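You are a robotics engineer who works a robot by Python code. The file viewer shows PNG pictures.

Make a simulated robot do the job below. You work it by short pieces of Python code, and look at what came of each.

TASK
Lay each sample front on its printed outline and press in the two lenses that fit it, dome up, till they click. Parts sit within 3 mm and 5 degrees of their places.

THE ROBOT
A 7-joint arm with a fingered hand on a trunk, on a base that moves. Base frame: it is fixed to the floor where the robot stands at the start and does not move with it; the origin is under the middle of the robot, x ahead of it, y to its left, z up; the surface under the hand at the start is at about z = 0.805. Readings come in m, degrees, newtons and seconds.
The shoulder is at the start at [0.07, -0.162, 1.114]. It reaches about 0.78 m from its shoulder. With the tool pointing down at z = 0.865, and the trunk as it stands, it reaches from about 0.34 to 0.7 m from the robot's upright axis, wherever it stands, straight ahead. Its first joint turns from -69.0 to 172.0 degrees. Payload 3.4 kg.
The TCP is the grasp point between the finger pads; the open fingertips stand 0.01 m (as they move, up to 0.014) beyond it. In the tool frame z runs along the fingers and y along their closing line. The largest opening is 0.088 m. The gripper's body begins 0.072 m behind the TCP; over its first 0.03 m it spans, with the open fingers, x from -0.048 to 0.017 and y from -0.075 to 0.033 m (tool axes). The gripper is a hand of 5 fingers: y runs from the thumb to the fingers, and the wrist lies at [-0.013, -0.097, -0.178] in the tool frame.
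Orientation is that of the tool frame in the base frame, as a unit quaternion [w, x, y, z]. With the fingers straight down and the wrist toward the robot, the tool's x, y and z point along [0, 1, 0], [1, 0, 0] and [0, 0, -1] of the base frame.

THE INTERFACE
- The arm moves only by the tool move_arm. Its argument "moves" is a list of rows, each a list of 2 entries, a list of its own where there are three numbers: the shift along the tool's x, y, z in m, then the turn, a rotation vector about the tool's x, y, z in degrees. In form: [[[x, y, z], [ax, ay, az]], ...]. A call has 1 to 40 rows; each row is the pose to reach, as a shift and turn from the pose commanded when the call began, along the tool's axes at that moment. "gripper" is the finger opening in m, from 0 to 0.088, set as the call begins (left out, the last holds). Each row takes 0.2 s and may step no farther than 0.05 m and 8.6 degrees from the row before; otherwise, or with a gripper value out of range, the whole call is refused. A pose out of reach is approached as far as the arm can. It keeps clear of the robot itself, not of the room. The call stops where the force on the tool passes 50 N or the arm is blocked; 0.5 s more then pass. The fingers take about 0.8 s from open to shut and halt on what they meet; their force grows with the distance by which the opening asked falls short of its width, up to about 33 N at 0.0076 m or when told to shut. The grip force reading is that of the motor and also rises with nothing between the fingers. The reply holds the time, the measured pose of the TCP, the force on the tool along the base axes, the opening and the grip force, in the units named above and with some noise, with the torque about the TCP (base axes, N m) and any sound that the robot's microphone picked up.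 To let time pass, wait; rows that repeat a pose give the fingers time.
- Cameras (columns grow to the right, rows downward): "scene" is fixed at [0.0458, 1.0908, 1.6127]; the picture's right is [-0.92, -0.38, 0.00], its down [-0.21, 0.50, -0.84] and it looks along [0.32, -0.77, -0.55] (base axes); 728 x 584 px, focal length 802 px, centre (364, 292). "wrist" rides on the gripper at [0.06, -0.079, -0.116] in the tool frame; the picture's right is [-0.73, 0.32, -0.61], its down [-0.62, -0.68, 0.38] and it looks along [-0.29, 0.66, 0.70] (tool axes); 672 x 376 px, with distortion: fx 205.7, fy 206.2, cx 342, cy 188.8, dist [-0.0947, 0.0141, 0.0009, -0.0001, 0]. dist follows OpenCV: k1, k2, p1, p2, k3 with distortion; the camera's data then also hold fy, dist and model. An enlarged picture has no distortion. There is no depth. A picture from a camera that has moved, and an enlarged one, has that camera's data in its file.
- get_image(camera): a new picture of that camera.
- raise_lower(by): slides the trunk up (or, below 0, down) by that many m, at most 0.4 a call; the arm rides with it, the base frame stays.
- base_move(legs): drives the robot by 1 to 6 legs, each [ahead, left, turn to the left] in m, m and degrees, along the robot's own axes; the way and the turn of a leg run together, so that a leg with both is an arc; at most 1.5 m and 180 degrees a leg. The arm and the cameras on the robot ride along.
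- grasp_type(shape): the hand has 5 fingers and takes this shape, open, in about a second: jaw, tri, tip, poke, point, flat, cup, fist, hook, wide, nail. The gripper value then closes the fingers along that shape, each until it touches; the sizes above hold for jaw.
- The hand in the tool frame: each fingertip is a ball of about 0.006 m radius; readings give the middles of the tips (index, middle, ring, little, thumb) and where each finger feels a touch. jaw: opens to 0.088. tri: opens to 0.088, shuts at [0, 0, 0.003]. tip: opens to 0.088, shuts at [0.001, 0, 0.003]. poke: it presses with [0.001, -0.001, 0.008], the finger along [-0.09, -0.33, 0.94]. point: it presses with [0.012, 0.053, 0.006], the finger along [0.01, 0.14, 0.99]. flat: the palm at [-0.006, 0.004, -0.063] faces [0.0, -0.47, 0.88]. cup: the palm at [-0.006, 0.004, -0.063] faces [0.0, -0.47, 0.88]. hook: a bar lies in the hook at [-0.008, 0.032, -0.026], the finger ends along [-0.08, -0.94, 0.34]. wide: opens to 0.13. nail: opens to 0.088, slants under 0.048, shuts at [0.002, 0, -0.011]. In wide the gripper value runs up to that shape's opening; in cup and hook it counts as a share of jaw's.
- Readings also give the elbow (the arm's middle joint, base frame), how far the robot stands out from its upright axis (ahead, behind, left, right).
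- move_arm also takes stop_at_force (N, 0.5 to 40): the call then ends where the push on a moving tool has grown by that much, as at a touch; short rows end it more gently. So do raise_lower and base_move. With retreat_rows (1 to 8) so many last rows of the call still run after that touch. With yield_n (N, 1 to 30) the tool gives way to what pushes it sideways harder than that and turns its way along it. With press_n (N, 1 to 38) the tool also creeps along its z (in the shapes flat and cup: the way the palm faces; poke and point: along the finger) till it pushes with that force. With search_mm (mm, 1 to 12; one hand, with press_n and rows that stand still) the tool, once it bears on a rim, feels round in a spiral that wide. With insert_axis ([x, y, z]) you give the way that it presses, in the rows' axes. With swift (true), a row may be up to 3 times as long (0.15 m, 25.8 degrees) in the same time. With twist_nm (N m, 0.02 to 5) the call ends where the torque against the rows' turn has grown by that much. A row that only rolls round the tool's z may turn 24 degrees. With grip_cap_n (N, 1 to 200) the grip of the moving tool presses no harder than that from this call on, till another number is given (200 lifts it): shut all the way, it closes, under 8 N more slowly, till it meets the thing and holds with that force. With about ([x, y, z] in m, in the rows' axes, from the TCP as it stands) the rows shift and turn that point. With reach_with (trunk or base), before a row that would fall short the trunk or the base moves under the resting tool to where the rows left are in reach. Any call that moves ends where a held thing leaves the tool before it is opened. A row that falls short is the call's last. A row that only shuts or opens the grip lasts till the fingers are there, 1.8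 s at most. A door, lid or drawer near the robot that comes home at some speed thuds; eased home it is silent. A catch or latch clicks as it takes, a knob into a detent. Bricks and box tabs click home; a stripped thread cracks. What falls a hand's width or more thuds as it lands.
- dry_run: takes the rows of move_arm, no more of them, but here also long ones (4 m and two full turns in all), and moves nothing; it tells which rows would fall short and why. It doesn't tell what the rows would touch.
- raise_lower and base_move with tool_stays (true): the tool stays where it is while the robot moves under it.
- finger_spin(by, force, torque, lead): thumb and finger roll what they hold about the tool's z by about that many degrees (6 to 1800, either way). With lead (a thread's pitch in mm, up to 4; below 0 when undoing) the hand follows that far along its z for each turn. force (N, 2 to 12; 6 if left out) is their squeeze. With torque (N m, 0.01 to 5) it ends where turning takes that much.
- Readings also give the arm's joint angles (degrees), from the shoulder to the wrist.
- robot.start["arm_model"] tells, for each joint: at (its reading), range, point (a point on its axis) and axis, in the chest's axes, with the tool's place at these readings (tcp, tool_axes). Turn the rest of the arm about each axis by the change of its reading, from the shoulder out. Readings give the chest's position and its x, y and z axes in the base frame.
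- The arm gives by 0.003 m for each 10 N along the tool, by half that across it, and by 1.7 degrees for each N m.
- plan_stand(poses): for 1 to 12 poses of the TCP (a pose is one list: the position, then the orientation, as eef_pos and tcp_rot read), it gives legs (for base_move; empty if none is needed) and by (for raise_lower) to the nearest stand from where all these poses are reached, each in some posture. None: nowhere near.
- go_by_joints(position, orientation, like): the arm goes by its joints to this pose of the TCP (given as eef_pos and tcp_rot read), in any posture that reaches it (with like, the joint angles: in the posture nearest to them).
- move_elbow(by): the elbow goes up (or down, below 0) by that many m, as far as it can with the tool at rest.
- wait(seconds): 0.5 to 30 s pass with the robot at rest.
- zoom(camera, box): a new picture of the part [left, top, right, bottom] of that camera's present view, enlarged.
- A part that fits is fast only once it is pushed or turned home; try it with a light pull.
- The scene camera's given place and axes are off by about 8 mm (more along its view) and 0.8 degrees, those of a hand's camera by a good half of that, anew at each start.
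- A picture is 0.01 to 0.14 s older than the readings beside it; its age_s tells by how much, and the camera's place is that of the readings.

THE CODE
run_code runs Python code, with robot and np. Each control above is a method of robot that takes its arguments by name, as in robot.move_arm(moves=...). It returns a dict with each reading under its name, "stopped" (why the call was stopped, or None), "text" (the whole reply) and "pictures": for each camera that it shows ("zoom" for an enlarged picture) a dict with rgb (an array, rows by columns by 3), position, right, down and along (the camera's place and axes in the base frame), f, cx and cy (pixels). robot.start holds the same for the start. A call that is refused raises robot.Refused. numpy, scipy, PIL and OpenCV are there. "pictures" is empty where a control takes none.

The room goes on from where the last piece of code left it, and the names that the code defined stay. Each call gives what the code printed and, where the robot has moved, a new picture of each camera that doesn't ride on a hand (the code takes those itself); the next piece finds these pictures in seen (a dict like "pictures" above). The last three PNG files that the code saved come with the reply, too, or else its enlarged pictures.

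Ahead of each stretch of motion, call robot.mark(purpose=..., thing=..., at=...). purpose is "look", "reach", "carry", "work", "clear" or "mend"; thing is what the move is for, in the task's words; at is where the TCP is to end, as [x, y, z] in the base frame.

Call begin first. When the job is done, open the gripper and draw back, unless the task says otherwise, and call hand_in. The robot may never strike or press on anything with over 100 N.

Request:
begin()

```text
The code runs in /workdir/runs/start0.
clock: 0.0
eef_pos: [0.4475, 0.0899, 1.0681]
tcp_rot: [0.0, 0.707, 0.707, 0.001]
ft_force: [-0.2, 0.2, 0.4]
torque: [-0.03, -0.01, -0.02]
finger_gap: 0.0877
gripper_force: 0.0
shape: jaw
fingertips: [[0.0046, 0.0481, 0.0024], [-0.0097, 0.0497, 0.0029], [-0.023, 0.0502, 0.0003], [-0.0361, 0.0488, -0.0162], [0.0002, -0.0504, 0.0013]]
joint angles: [124.5, 8.8, -99.9, 105.8, 84.7, -80.8, 97.7]
elbow: [0.3305, -0.1794, 1.2865]
trunk travel left (down, up): [-0.6, 0.34]
robot x, y, heading: [-0.0024, -0.002, -0.2]
stands out: [0.512, 0.261, 0.261, 0.261]
chest position: [0.0002, -0.0, 1.1138]
chest axes: [[1.0, 0.0, -0.0008], [0.0, 1.0, 0.0007], [0.0008, -0.0007, 1.0]]
at 0 s; pictures: scene
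```

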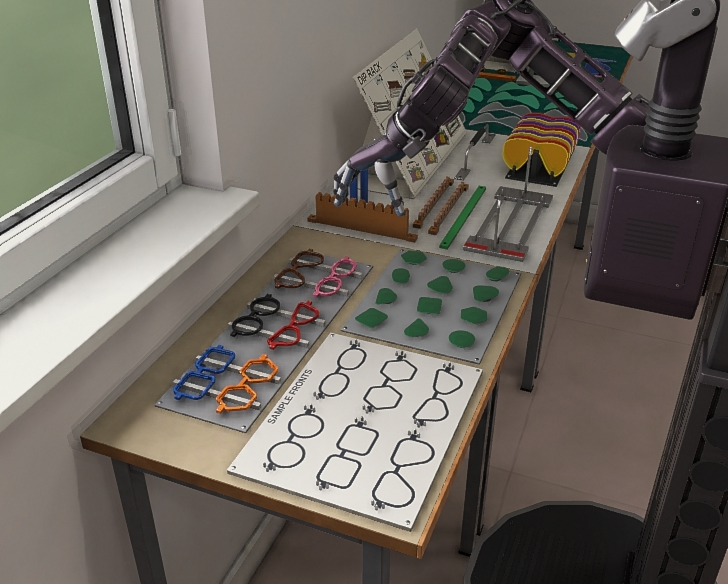

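```python
print(robot.start.keys())
print(robot.start['text'])
print(robot.start['arm_model'])
from PIL import Image
def save(p,name): Image.fromarray(p['rgb']).save(name)
z1=robot.zoom(camera='scene',box=[140,230,400,440])['pictures']['zoom']
z2=robot.zoom(camera='scene',box=[330,230,540,380])['pictures']['zoom']
z3=robot.zoom(camera='scene',box=[220,320,500,540])['pictures']['zoom']
for k,z in enumerate([z1,z2,z3]):
    print({a:b for a,b in z.items() if a!='rgb'}, z['rgb'].shape)
    save(z,f'z{k}.png')
```

```text
dict_keys(['stopped', 'text', 'clock', 'eef_pos', 'tcp_rot', 'ft_force', 'torque', 'finger_gap', 'gripper_force', 'shape', 'fingertips', 'joint angles', 'elbow', 'trunk travel left (down, up)', 'robot x, y, heading', 'stands out', 'chest position', 'chest axes', 'pictures', 'arm_model'])
clock: 0.0
eef_pos: [0.4475, 0.0899, 1.0681]
tcp_rot: [0.0, 0.707, 0.707, 0.001]
ft_force: [-0.2, 0.2, 0.4]
torque: [-0.03, -0.01, -0.02]
finger_gap: 0.0877
gripper_force: 0.0
shape: jaw
fingertips: [[0.0046, 0.0481, 0.0024], [-0.0097, 0.0497, 0.0029], [-0.023, 0.0502, 0.0003], [-0.0361, 0.0488, -0.0162], [0.0002, -0.0504, 0.0013]]
joint angles: [124.5, 8.8, -99.9, 105.8, 84.7, -80.8, 97.7]
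elbow: [0.3305, -0.1794, 1.2865]
trunk travel left (down, up): [-0.6, 0.34]
robot x, y, heading: [-0.0024, -0.002, -0.2]
stands out: [0.512, 0.261, 0.261, 0.261]
chest position: [0.0002, -0.0, 1.1138]
chest axes: [[1.0, 0.0, -0.0008], [0.0, 1.0, 0.0007], [0.0008, -0.0007, 1.0]]
{'at': [124.49, 8.8, -99.91, 105.77, 84.73, -80.79, 97.73], 'range': [[-66.0, 170.0], [-23.0, 147.0], [-147.0, 147.0], [2.0, 144.0], [-164.0, 164.0], [-81.0, 81.0], [-172.0, 172.0]], 'point': [[0.0691, -0.0943, 0.0001], [0.0691, -0.1609, 0.0002], [0.1446, -0.175, 0.0521], [0.327, -0.1802, 0.1717], [0.3504, -0.0952, 0.1693], [0.3489, 0.0785, 0.1325], [0.3821, 0.0785, 0.0886]], 'axis': [[0.0, -1.0, 0.0007], [0.5669, -0.0006, -0.8238], [0.8141, -0.1525, 0.5603], [-0.5368, 0.1707, 0.8263], [-0.008, 0.9783, -0.2072], [0.7909, 0.133, 0.5974], [0.6028, -0.0004, -0.7979]], 'slides': [False, False, False, False, False, False, False], 'tcp': [0.4461, 0.0911, -0.0452], 'tool_axes': [[0.0014, 1.0, 0.0005], [1.0, -0.0014, 0.0012], [0.0012, 0.0005, -1.0]]}
{'position': array([0.0458, 1.0908, 1.6127]), 'right': array([-0.9234, -0.3839,  0.    ]), 'down': array([-0.2092,  0.5032, -0.8384]), 'along': array([ 0.3219, -0.7742, -0.545 ]), 'f': 2231.1, 'cx': 625.4, 'cy': 172.4, 'age_s': 0.113} (584, 728, 3)
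{'position': array([0.0458, 1.0908, 1.6127]), 'right': array([-0.9234, -0.3839,  0.    ]), 'down': array([-0.2092,  0.5032, -0.8384]), 'along': array([ 0.3219, -0.7742, -0.545 ]), 'f': 2781.2, 'cx': 117.9, 'cy': 246.9, 'age_s': 0.113} (584, 728, 3)
{'position': array([0.0458, 1.0908, 1.6127]), 'right': array([-0.9234, -0.3839,  0.    ]), 'down': array([-0.2092,  0.5032, -0.8384]), 'along': array([ 0.3219, -0.7742, -0.545 ]), 'f': 2085.9, 'cx': 374.4, 'cy': -66.8, 'age_s': 0.113} (584, 728, 3)
at 0 s; pictures: z0.png, z1.png, z2.png
```

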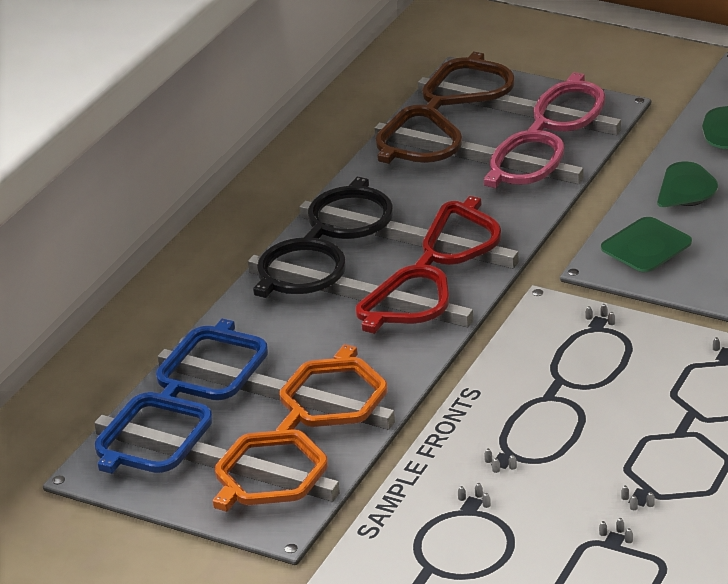

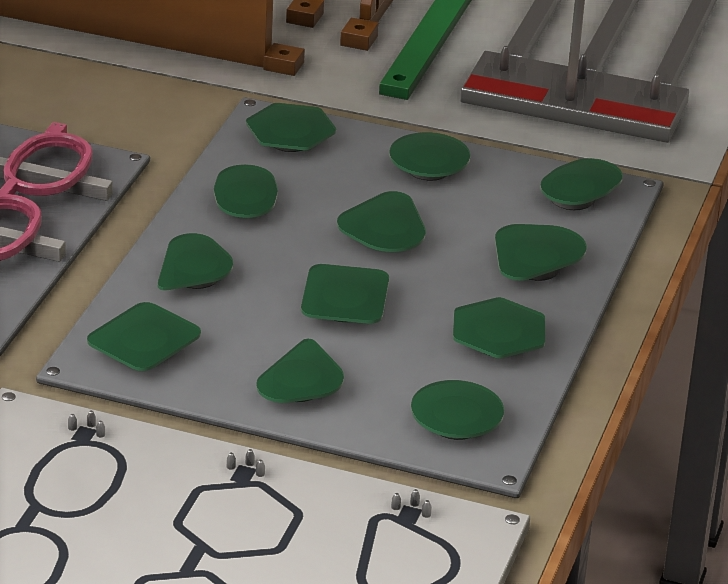

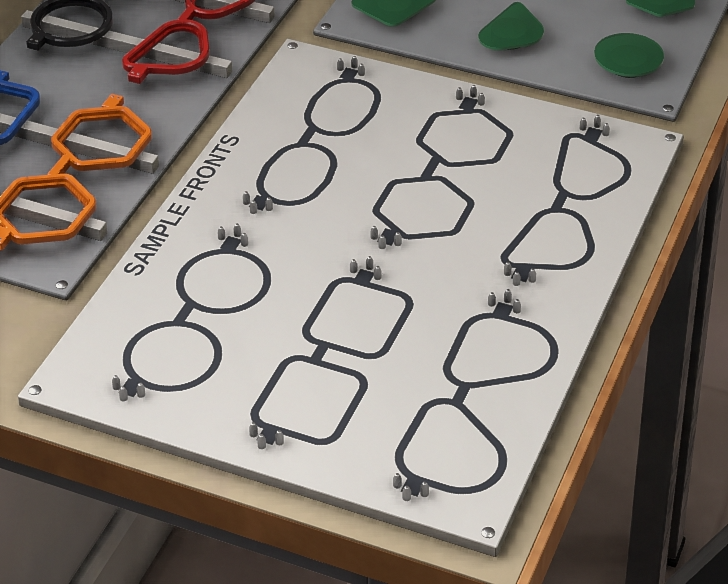

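```python
w=robot.get_image(camera='wrist')
print(w['text'])
wp=w['pictures']['wrist']
print({a:b for a,b in wp.items() if a!='rgb'})
Image.fromarray(wp['rgb']).resize((1344,752),Image.LANCZOS).save('w.png')
import cv2
def proj(p,P):
    P=np.asarray(P,float)
    d=P-p['position']
    x=d@p['right'];y=d@p['down'];z=d@p['along']
    xn=x/z;yn=y/z
    if p.get('dist') is not None:
        k1,k2,p1,p2,k3=p['dist']
        r2=xn*xn+yn*yn
        f=1+k1*r2+k2*r2*r2+k3*r2**3
        xn,yn=xn*f+2*p1*xn*yn+p2*(r2+2*xn*xn), yn*f+p1*(r2+2*yn*yn)+2*p2*xn*yn
    return np.stack([p['f']*xn+p['cx'],p.get('fy',p['f'])*yn+p['cy']],-1)
def ray(p,uv):
    uv=np.asarray(uv,float).reshape(-1,2)
    if p.get('dist') is not None:
        K=np.array([[p['f'],0,p['cx']],[0,p.get('fy',p['f']),p['cy']],[0,0,1]])
        n=cv2.undistortPointsIter(uv.reshape(-1,1,2),K,np.array(p['dist'],float),None,None,(3,50,1e-9)).reshape(-1,2)
    else:
        n=(uv-[p['cx'],p['cy']])/p['f']
    return n[:,:1]*p['right']+n[:,1:]*p['down']+p['along']
def backp(p,uv,z):
    d=ray(p,uv)
    t=(z-p['position'][2])/d[:,2]
    return p['position']+d*t[:,None]
# top view: picture up = +x, picture left = +y
def top(p,x0,x1,y0,y1,z,res=0.0005):
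    xs=np.arange(x1,x0,-res);ys=np.arange(y1,y0,-res)
    X,Y=np.meshgrid(xs,ys,indexing='ij')
    uv=proj(p,np.stack([X,Y,np.full_like(X,z)],-1)).astype(np.float32)
    return cv2.remap(p['rgb'],uv[...,0],uv[...,1],cv2.INTER_CUBIC)
sc=robot.get_image(camera='scene')['pictures']['scene']
for uv in [(82,437),(420,545),(233,470),(410,527),(483,369),(331,333),(155,405),(246,432),(373,265),(342,330),(478,363),(521,273),(401,249)]:
    print(uv,backp(sc,uv,0.805).round(3))
t=top(sc,0.2,0.8,-0.3,0.6,0.81,0.00075)
Image.fromarray(t).save('t.png')
```

```text
taken
{'position': array([0.3693, 0.1489, 1.1846]), 'right': array([ 0.3212, -0.7279,  0.6058]), 'down': array([-0.6831, -0.6211, -0.3841]), 'along': array([ 0.6558, -0.2905, -0.6967]), 'f': 205.7, 'cx': 342.0, 'cy': 188.8, 'fy': 206.2, 'dist': array([-0.0947,  0.0141,  0.0009, -0.0001,  0.    ]), 'model': 'radial', 'age_s': 0.024}
(82, 437) [[0.752 0.455 0.805]]
(420, 545) [[0.237 0.45  0.805]]
(233, 470) [[0.517 0.428 0.805]]
(410, 527) [[0.258 0.428 0.805]]
(483, 369) [[0.259 0.08  0.805]]
(331, 333) [[0.526 0.084 0.805]]
(155, 405) [[0.695 0.356 0.805]]
(246, 432) [[0.538 0.355 0.805]]
(373, 265) [[ 0.544 -0.152  0.805]]
(342, 330) [[0.512 0.069 0.805]]
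(478, 363) [[0.27  0.068 0.805]]
(521, 273) [[ 0.271 -0.234  0.805]]
(401, 249) [[ 0.515 -0.232  0.805]]
at 0 s; pictures: w.png, t.png
```

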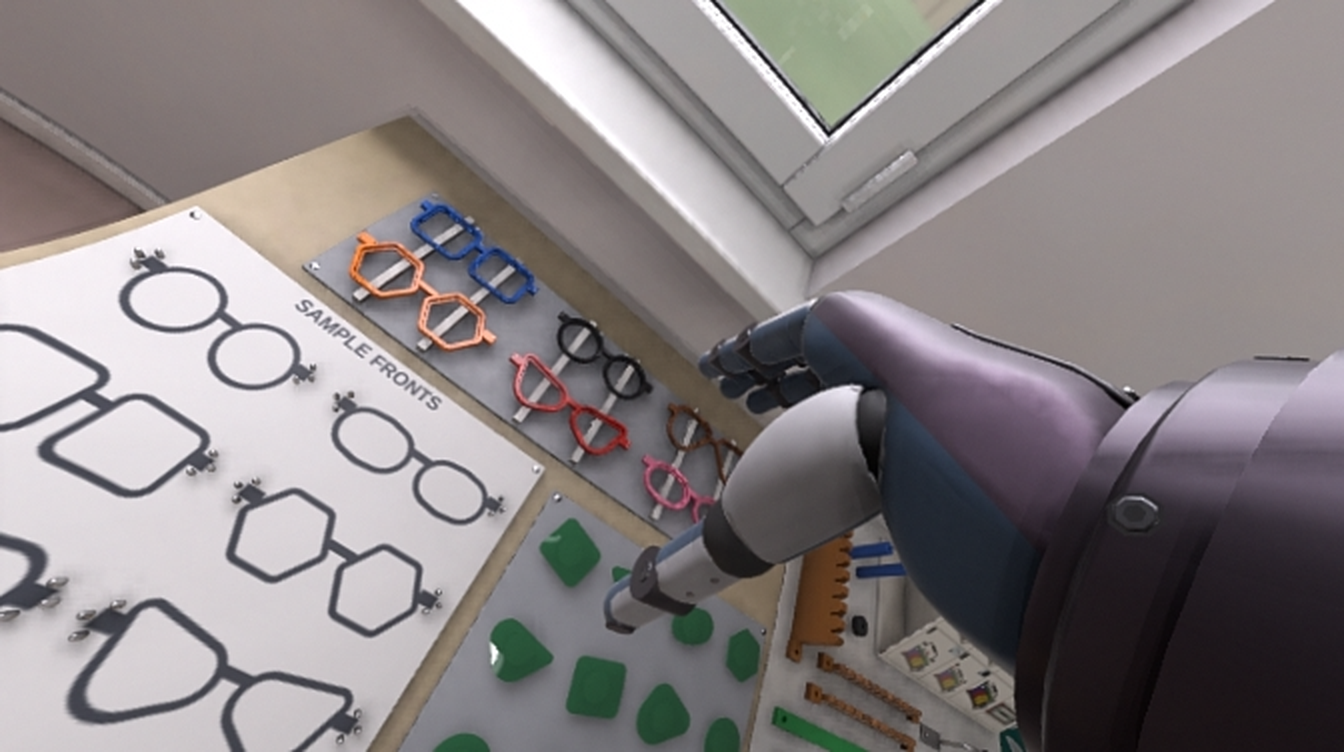

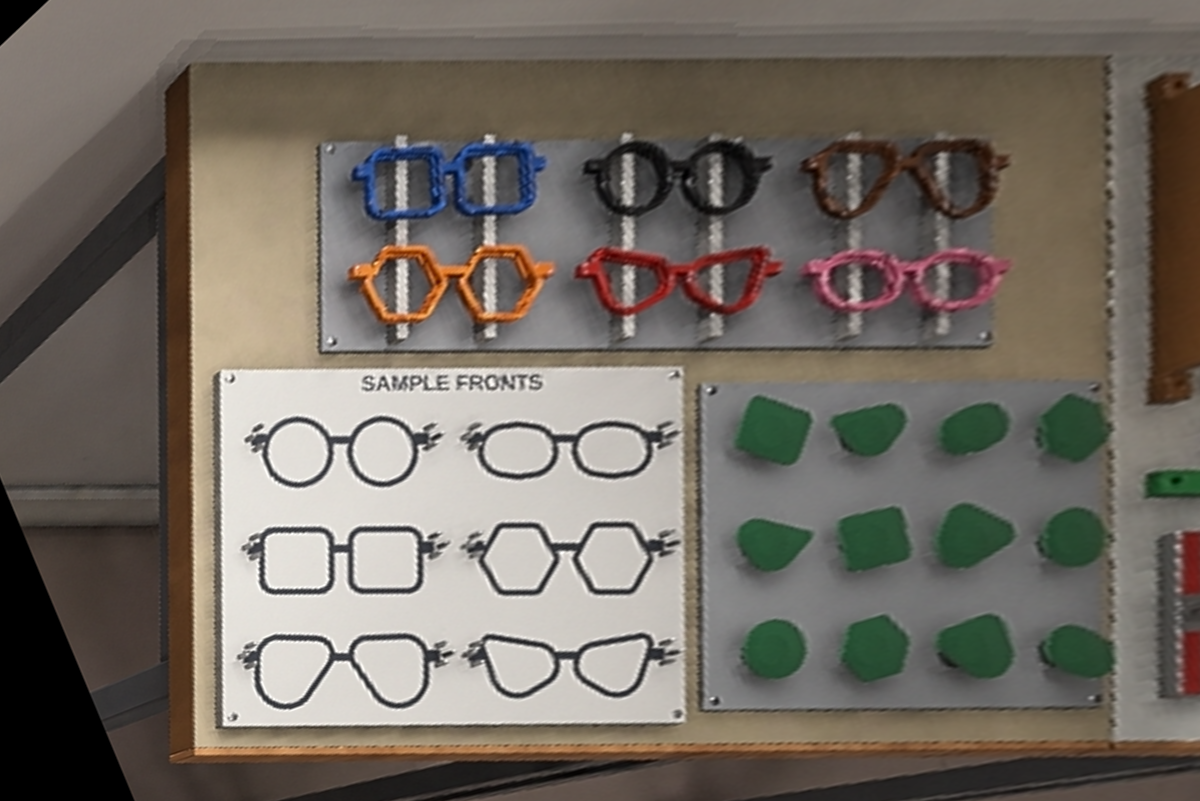

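```python
import pickle,time
def zoom(cam,box): return robot.zoom(camera=cam,box=[float(b) for b in box])['pictures']['zoom']
t0=time.time()
z=zoom('scene',[200,330,321.3,427.3]); print({a:b for a,b in z.items() if a!='rgb'},z['rgb'].shape,time.time()-t0)
save(z,'a.png')
z=zoom('wrist',[160,90,272,152.7]); print({a:b for a,b in z.items() if a!='rgb'},z['rgb'].shape,time.time()-t0)
save(z,'b.png')
z=zoom('wrist',[230,250,342,312.7]); print({a:b for a,b in z.items() if a!='rgb'},z['rgb'].shape,time.time()-t0)
save(z,'c.png')
```

```text
{'position': array([0.0458, 1.0908, 1.6127]), 'right': array([-0.9234, -0.3839,  0.    ]), 'down': array([-0.2092,  0.5032, -0.8384]), 'along': array([ 0.3219, -0.7742, -0.545 ]), 'f': 4814.9, 'cx': 984.3, 'cy': -228.0, 'age_s': 0.113} (584, 728, 3) 1.0303778648376465
{'position': array([0.3693, 0.1489, 1.1846]), 'right': array([ 0.3212, -0.7279,  0.6058]), 'down': array([-0.6831, -0.6211, -0.3841]), 'along': array([ 0.6558, -0.2905, -0.6967]), 'f': 1060.3, 'cx': 1038.1, 'cy': 564.9, 'age_s': 0.024} (378, 672, 3) 2.175982713699341
{'position': array([0.3693, 0.1489, 1.1846]), 'right': array([ 0.3212, -0.7279,  0.6058]), 'down': array([-0.6831, -0.6211, -0.3841]), 'along': array([ 0.6558, -0.2905, -0.6967]), 'f': 1108.5, 'cx': 657.4, 'cy': -331.3, 'age_s': 0.024} (378, 672, 3) 3.0032520294189453
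at 0 s; pictures: a.png, b.png, c.png
```

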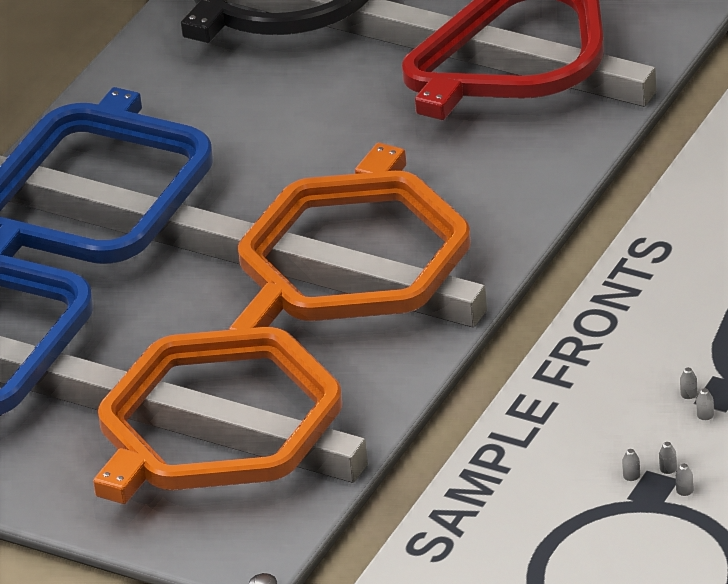

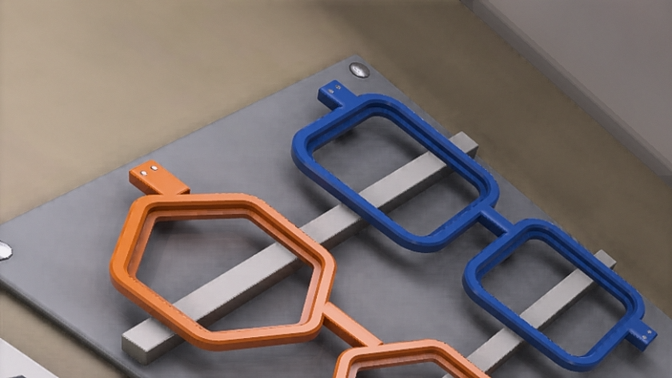

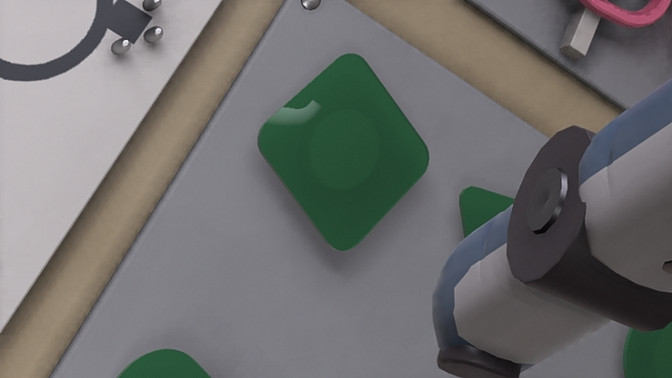

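```python
def tiles(cam,box,zf=6):
    W,H=(728,584) if cam=='scene' else (672,376)
    tw,th=W/zf,H/zf
    l,t,r,b=box
    ov=0.92 if cam=='scene' else 0.85
    nx=max(1,int(np.ceil((r-l-tw)/(tw*ov)))+1);ny=max(1,int(np.ceil((b-t-th)/(th*ov)))+1)
    out=[]
    for y in np.linspace(t,max(t,b-th),ny):
        for x in np.linspace(l,max(l,r-tw),nx):
            out.append(zoom(cam,[x,y,min(W,x+tw),min(H,y+th)]))
    return out
def stitch(ts,f=None):
    f=f or max(t['f'] for t in ts)
    ex=[]
    for t in ts:
        h,w=t['rgb'].shape[:2]
        ex.append([(-t['cx'])/t['f'],(-t['cy'])/t['f'],(w-1-t['cx'])/t['f'],(h-1-t['cy'])/t['f']])
    ex=np.array(ex);x0,y0=ex[:,:2].min(0);x1,y1=ex[:,2:].max(0)
    W=int((x1-x0)*f)+1;H=int((y1-y0)*f)+1
    cx,cy=-x0*f,-y0*f
    acc=np.zeros((H,W,3),np.float32);ws=np.zeros((H,W),np.float32)
    for t in ts:
        h,w=t['rgb'].shape[:2];s=f/t['f']
        M=np.array([[s,0,cx-s*t['cx']],[0,s,cy-s*t['cy']]])
        yy,xx=np.mgrid[:h,:w];wt=np.minimum(np.minimum(xx,w-1-xx),np.minimum(yy,h-1-yy)).astype(np.float32)
        wt=np.clip(wt,0,20)**2
        a=cv2.warpAffine(t['rgb'].astype(np.float32),M,(W,H),flags=cv2.INTER_CUBIC,borderMode=cv2.BORDER_REPLICATE);b=cv2.warpAffine(wt,M,(W,H))
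        acc+=a*b[...,None];ws+=b
    rgb=np.clip(acc/np.maximum(ws,1e-6)[...,None],0,255).astype(np.uint8)
    return dict(rgb=rgb,position=ts[0]['position'].copy(),right=ts[0]['right'].copy(),down=ts[0]['down'].copy(),along=ts[0]['along'].copy(),f=f,cx=cx,cy=cy)
t0=time.time()
S0t=tiles('scene',[140,235,535,540]); S0=stitch(S0t,4812)
print(len(S0t),S0['rgb'].shape,time.time()-t0)
save(S0,'S0.png')
```

```text
16 (1829, 2369, 3) 23.676355123519897
at 0 s; pictures: none, as the robot has not moved
```

```python
t0=time.time()
W0t=tiles('wrist',[0,85,420,376],5); W0=stitch(W0t,1000)
print(len(W0t),W0['rgb'].shape,time.time()-t0)
save(W0,'W0.png')
pickle.dump((S0,W0,S0t,W0t,robot.start),open('start.pkl','wb'))
```

```text
20 (1687, 2414, 3) 25.280920267105103
at 0 s; pictures: none, as the robot has not moved
```

View /workdir/runs/start0/S0.png

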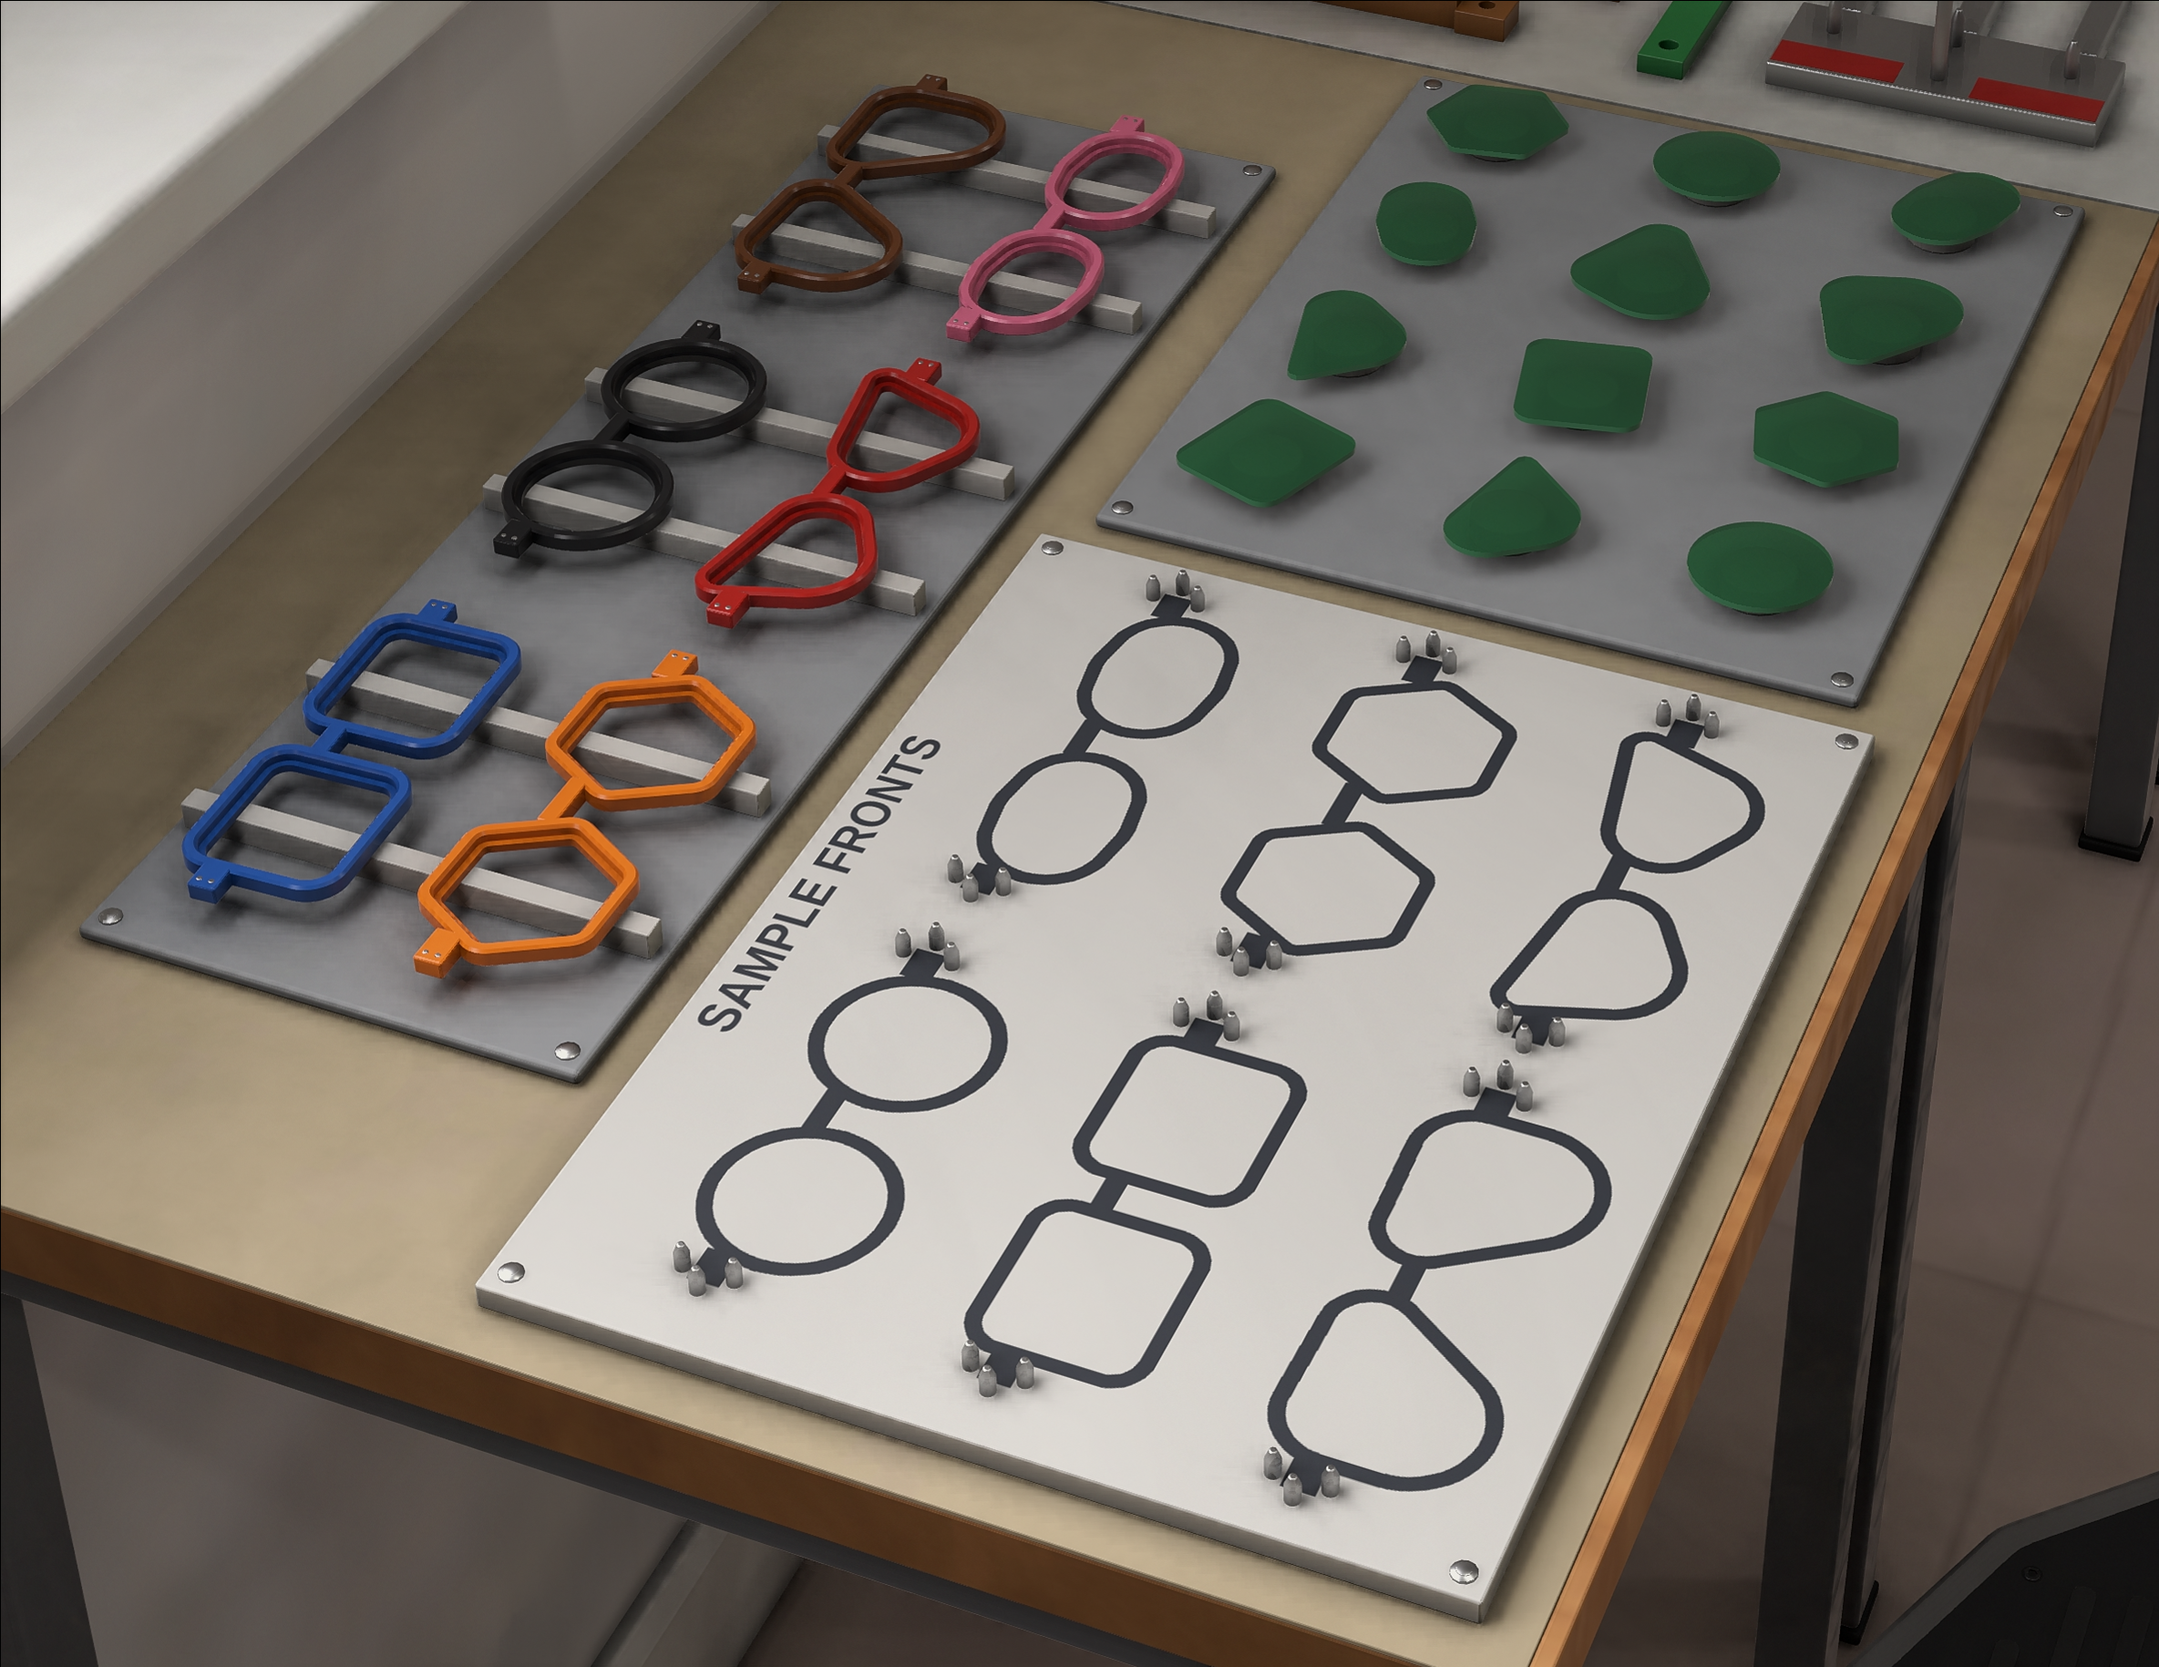

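View /workdir/runs/start0/W0.png

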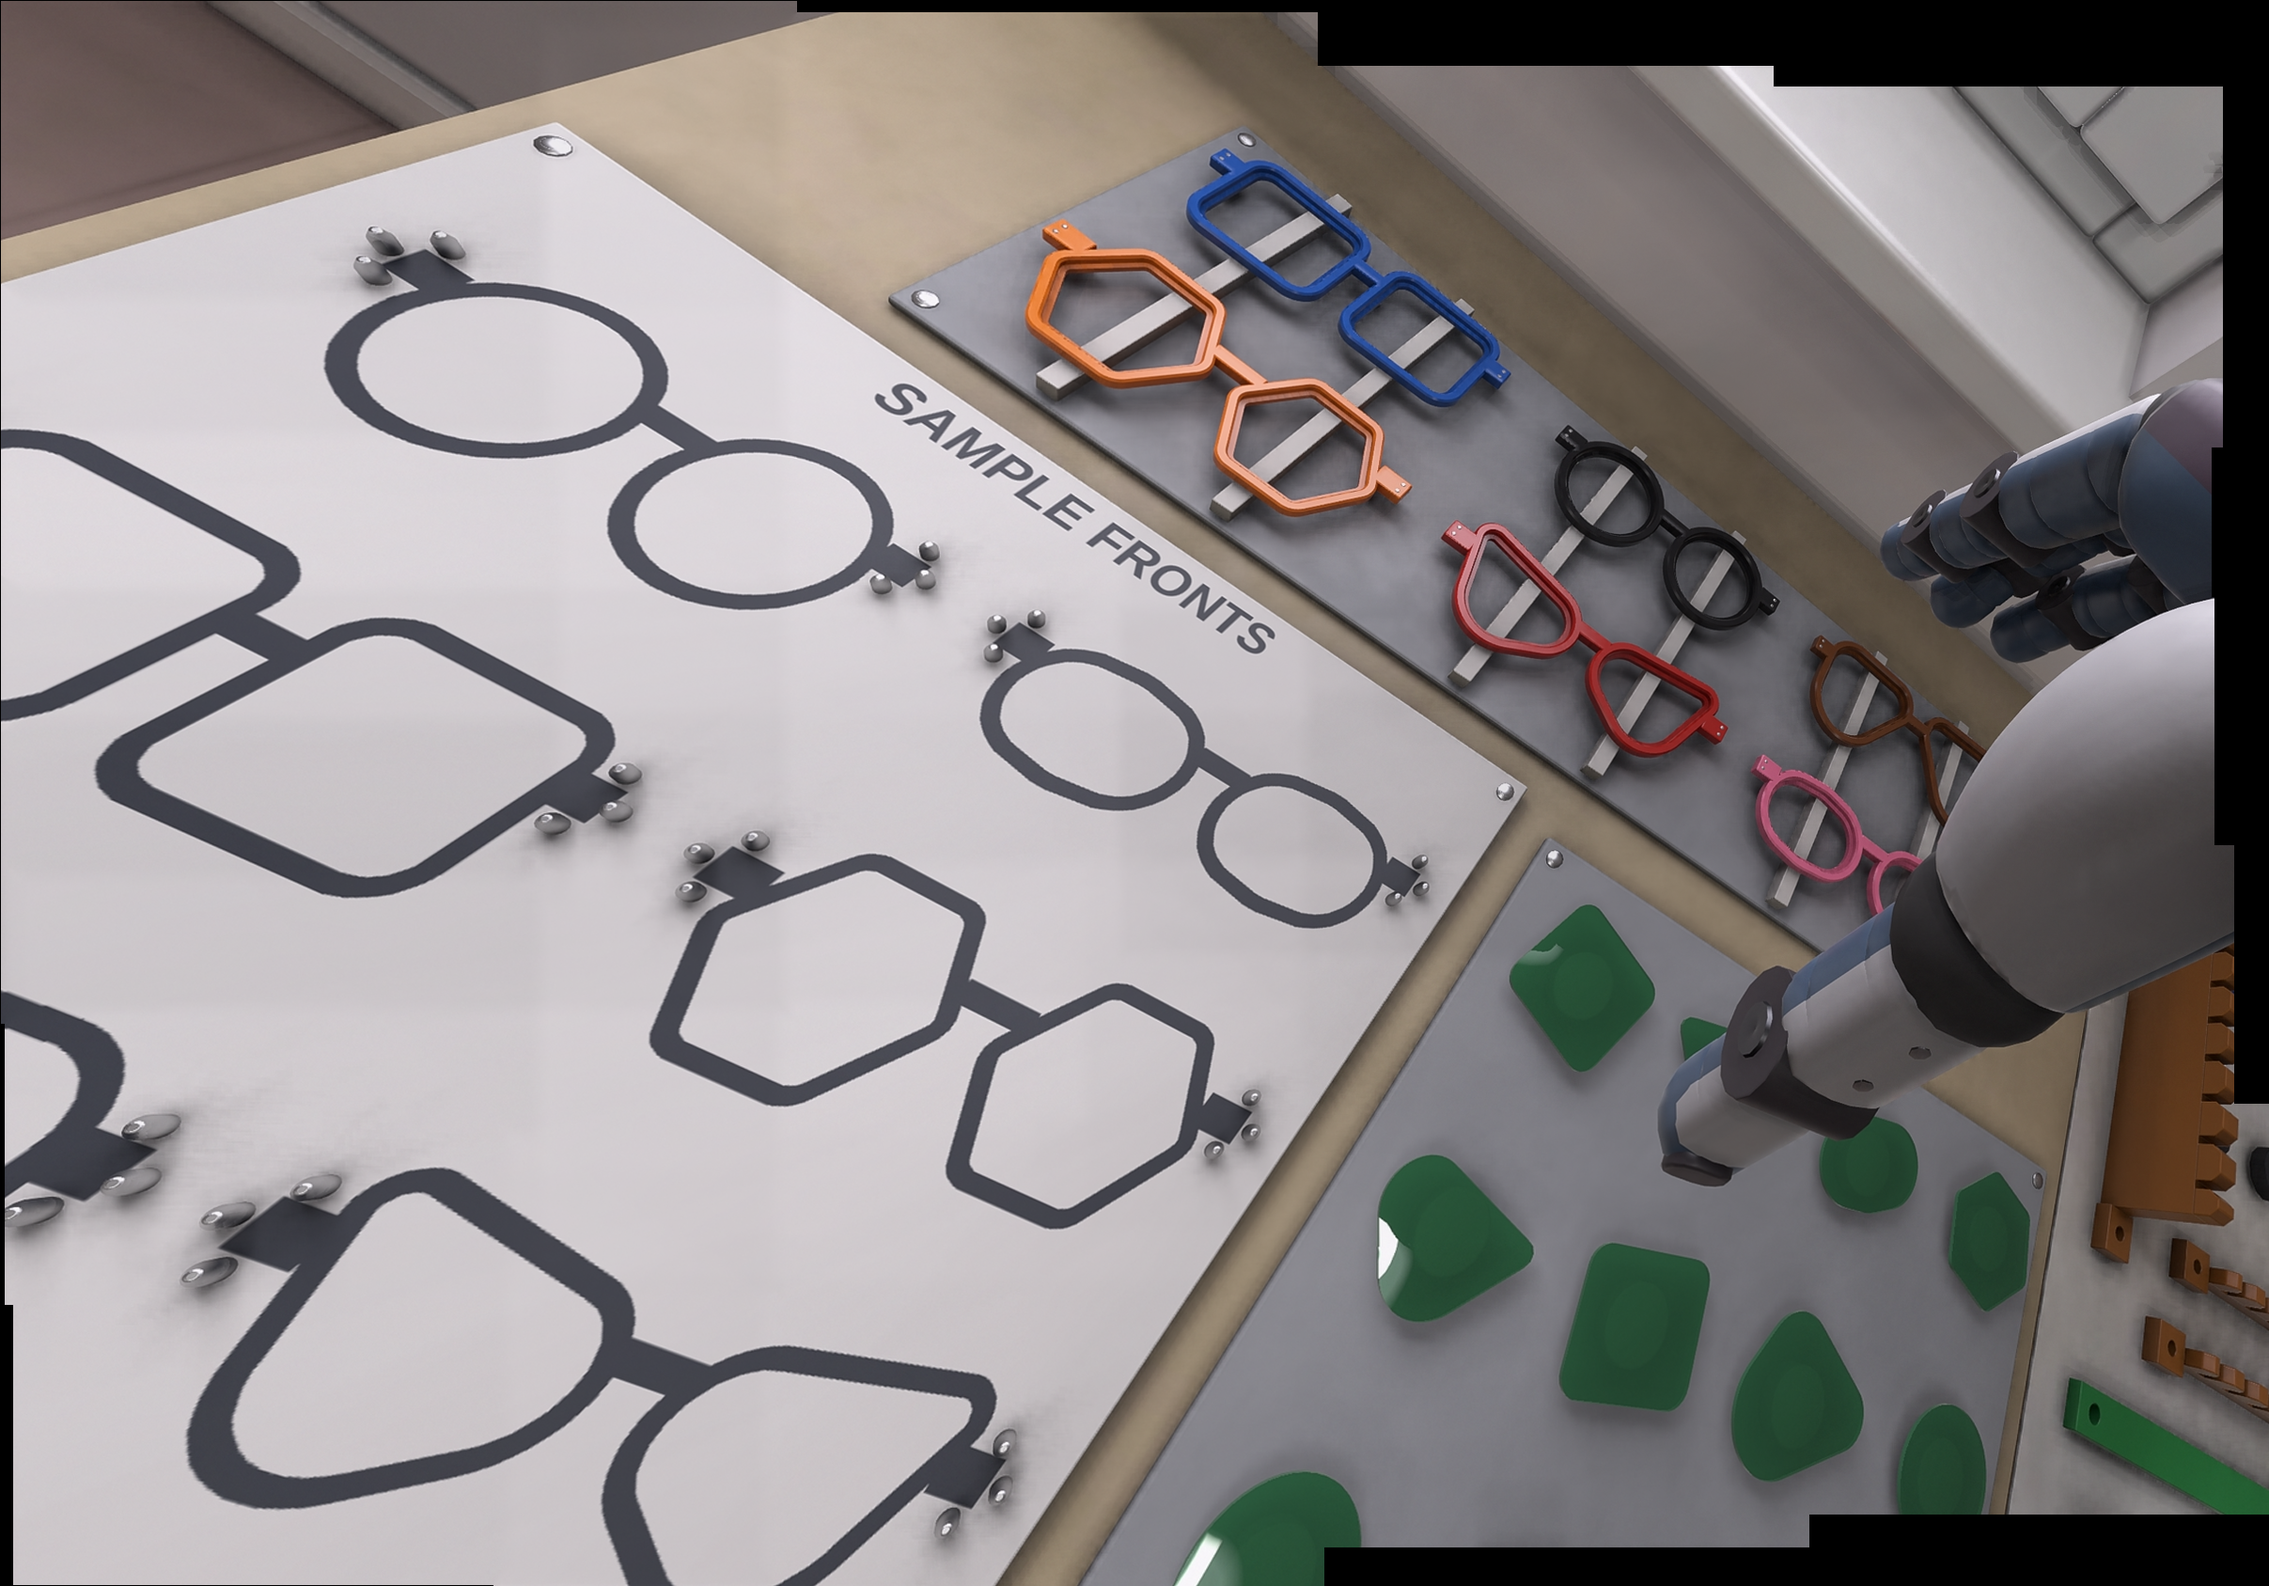

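```python
from scipy.spatial.transform import Rotation as Rot
from scipy.optimize import least_squares
for P in (S0,W0):
    P['cx']-=0.5;P['cy']-=0.5
sS=2369/2184;sW=2414/2296
pairs={
'b_sc1':((517,1287),(559,147)),'b_sc2':((1064,553),(1523,801)),
'r_sc1':((574,1062),(936,302)),'r_sc2':((112,927),(1262,141)),
't_sc1':((1135,513),(1573,868)),'t_sc2':((1449,85),(2062,1194)),
'or_L':((435,964),(1072,232)),'or_R':((687,666),(1416,493)),
'bl_L':((207,891),(1239,158)),'bl_R':((445,612),(1520,379)),
'bk_L':((514,545),(1586,439)),'bk_R':((713,330),(1793,610)),
'rd_L':((732,613),(1473,537)),'rd_R':((936,369),(1739,740)),
'pk_L':((972,326),(1786,772)),'br_L':((762,278),(1842,651)),
}
def crop(P,c,r=30,s=4):
    x,y=int(round(c[0])),int(round(c[1]))
    im=cv2.getRectSubPix(P['rgb'],(2*r+1,2*r+1),(float(c[0]),float(c[1])))
    im=cv2.resize(im,None,fx=s,fy=s,interpolation=cv2.INTER_CUBIC)
    m=im.shape[0]//2
    im[m,m-2:m+3]=(0,255,0);im[m-2:m+3,m]=(0,255,0)
    return im
def tri(ps,uvs):
    A=np.zeros((3,3));b=np.zeros(3);L=[]
    for p,uv in zip(ps,uvs):
        d=ray(p,uv)[0];d/=np.linalg.norm(d);M=np.eye(3)-np.outer(d,d);A+=M;b+=M@p['position'];L.append((M,p['position']))
    X=np.linalg.solve(A,b)
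    return X,[M@(X-o) for M,o in L]
for k,(a,b) in pairs.items():
    X,e=tri([S0,W0],[np.array(a)*sS,np.array(b)*sW]);print(k,X.round(4),(e[0]*2000).round(1))
t=top(S0,0.24,0.72,-0.26,0.45,0.808,0.0004);Image.fromarray(t).save('t.png')
```

```text
b_sc1 [0.5162 0.4266 0.808 ] [-0.5 -0.1 -0.2]
b_sc2 [0.5185 0.0862 0.8025] [-6.3 -1.2 -2.2]
r_sc1 [0.5459 0.3461 0.8038] [-1.4 -0.2 -0.7]
r_sc2 [0.6938 0.3452 0.8019] [ 0.8 -0.   0.7]
t_sc1 [0.5086 0.0537 0.7991] [-6.7 -1.4 -2. ]
t_sc2 [ 0.5092 -0.2425  0.7974] [-12.9  -4.8   0.5]
or_L [0.5912 0.3394 0.8174] [-1.2 -0.1 -0.8]
or_R [0.5928 0.1947 0.8142] [-2.5 -0.2 -1.5]
bl_L [0.6666 0.336  0.8164] [ 0.5 -0.   0.4]
bl_R [0.6737 0.1984 0.8139] [-0.9  0.  -0.7]
bk_L [0.673  0.1589 0.812 ] [-1.6  0.  -1.3]
bk_R [0.6756 0.0252 0.8086] [-2.6  0.1 -2.1]
rd_L [0.5925 0.1668 0.8143] [-2.9 -0.2 -1.7]
rd_R [0.5955 0.0188 0.8091] [-5.3 -0.5 -2.9]
pk_L [ 0.5967 -0.0101  0.8085] [-4.4 -0.4 -2.5]
br_L [ 0.676  -0.0104  0.8078] [-2.9  0.1 -2.4]
at 0 s; pictures: t.png
```

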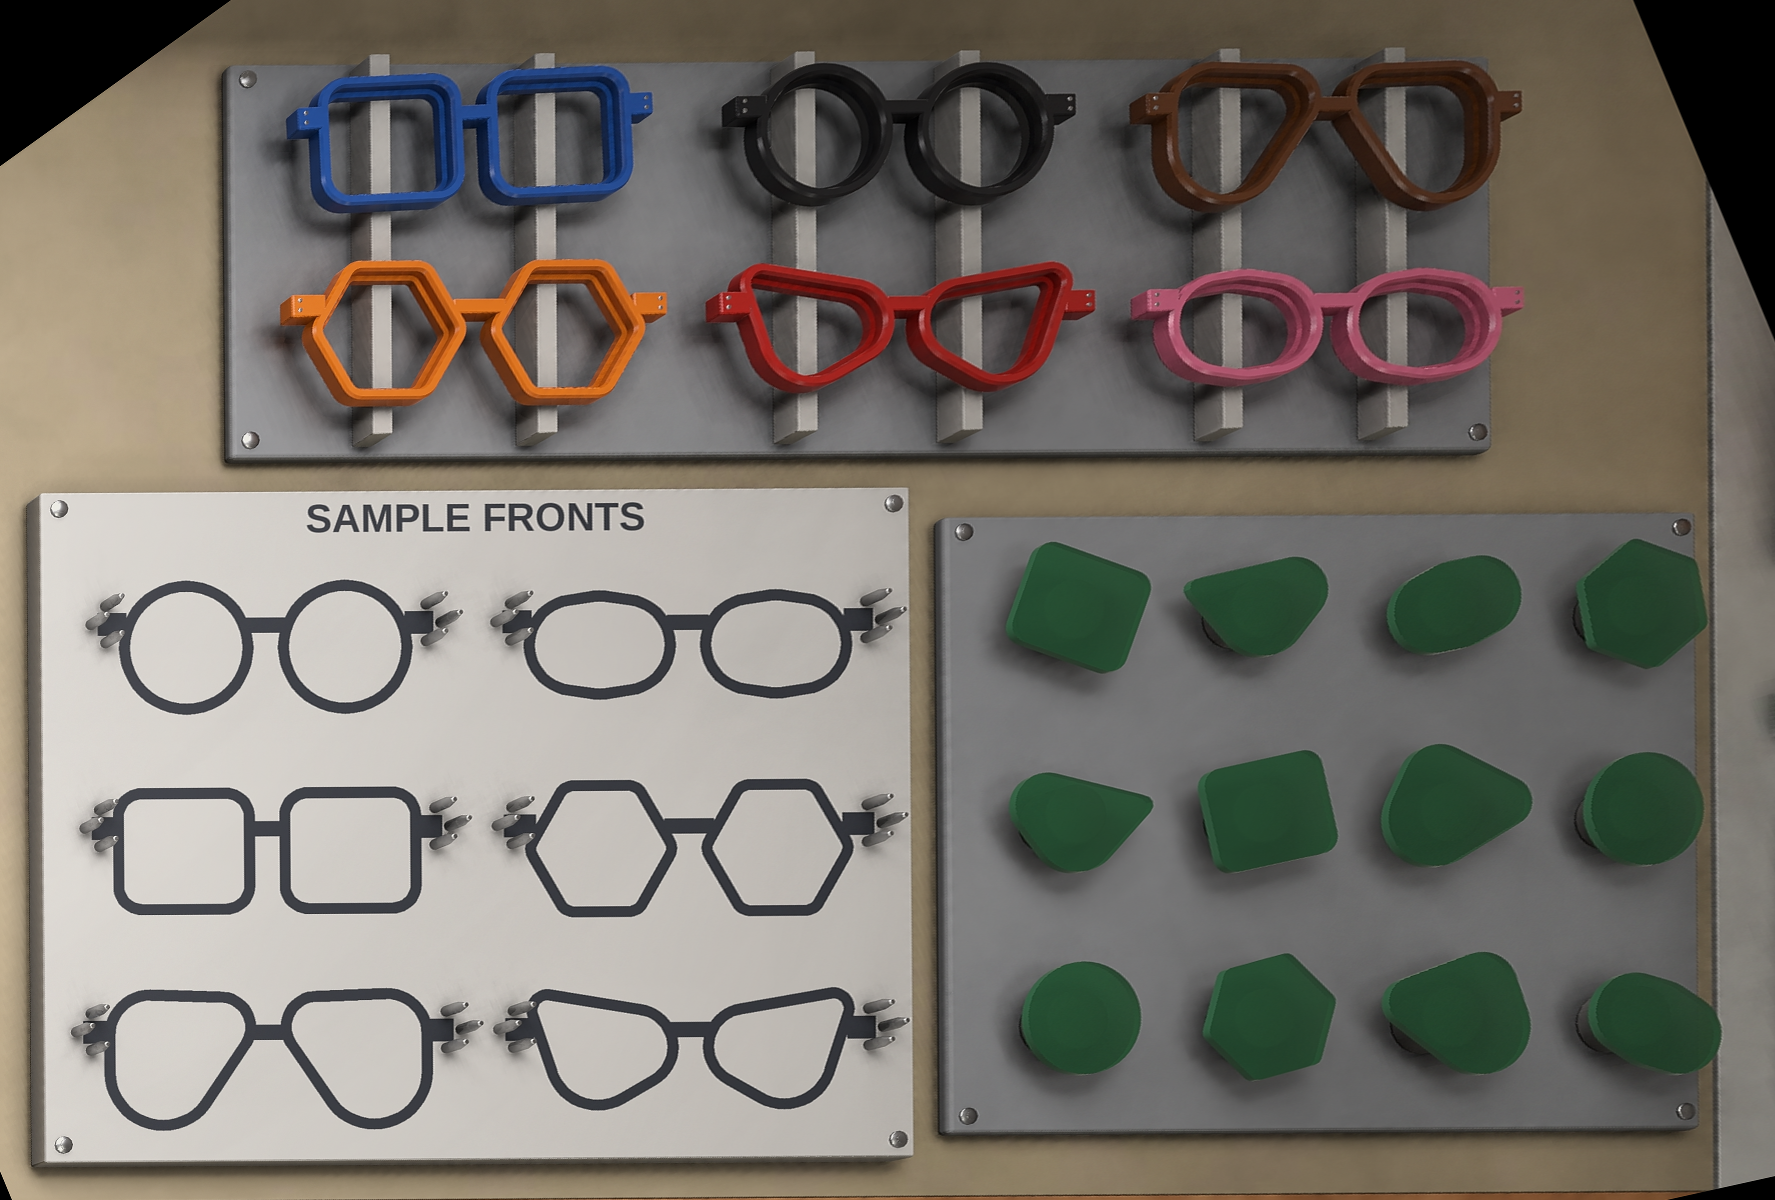

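```python
scrS={'b1':(517,1287),'b2':(1064,553),'b3':(1868,749),'b4':(1480,1589),'r1':(574,1062),'r2':(112,927),'r3':(1267,172),'t1':(1135,513),'t2':(1449,85),'t3':(2087,213),'t4':(1863,687)}
scrW={'b1':(559,147),'b2':(1523,801),'r1':(936,302),'r2':(1262,141),'t1':(1573,868),'t2':(2062,1194)}
ims=[crop(S0,np.array(v)*sS,24,5) for v in scrS.values()]+[crop(W0,np.array(v)*sW,24,5) for v in scrW.values()]
ims.append(ims[0]*0)
Image.fromarray(np.vstack([np.hstack(ims[i*6:i*6+6]) for i in range(3)])).save('a.png')
```

```text
at 0 s; pictures: a.png
```

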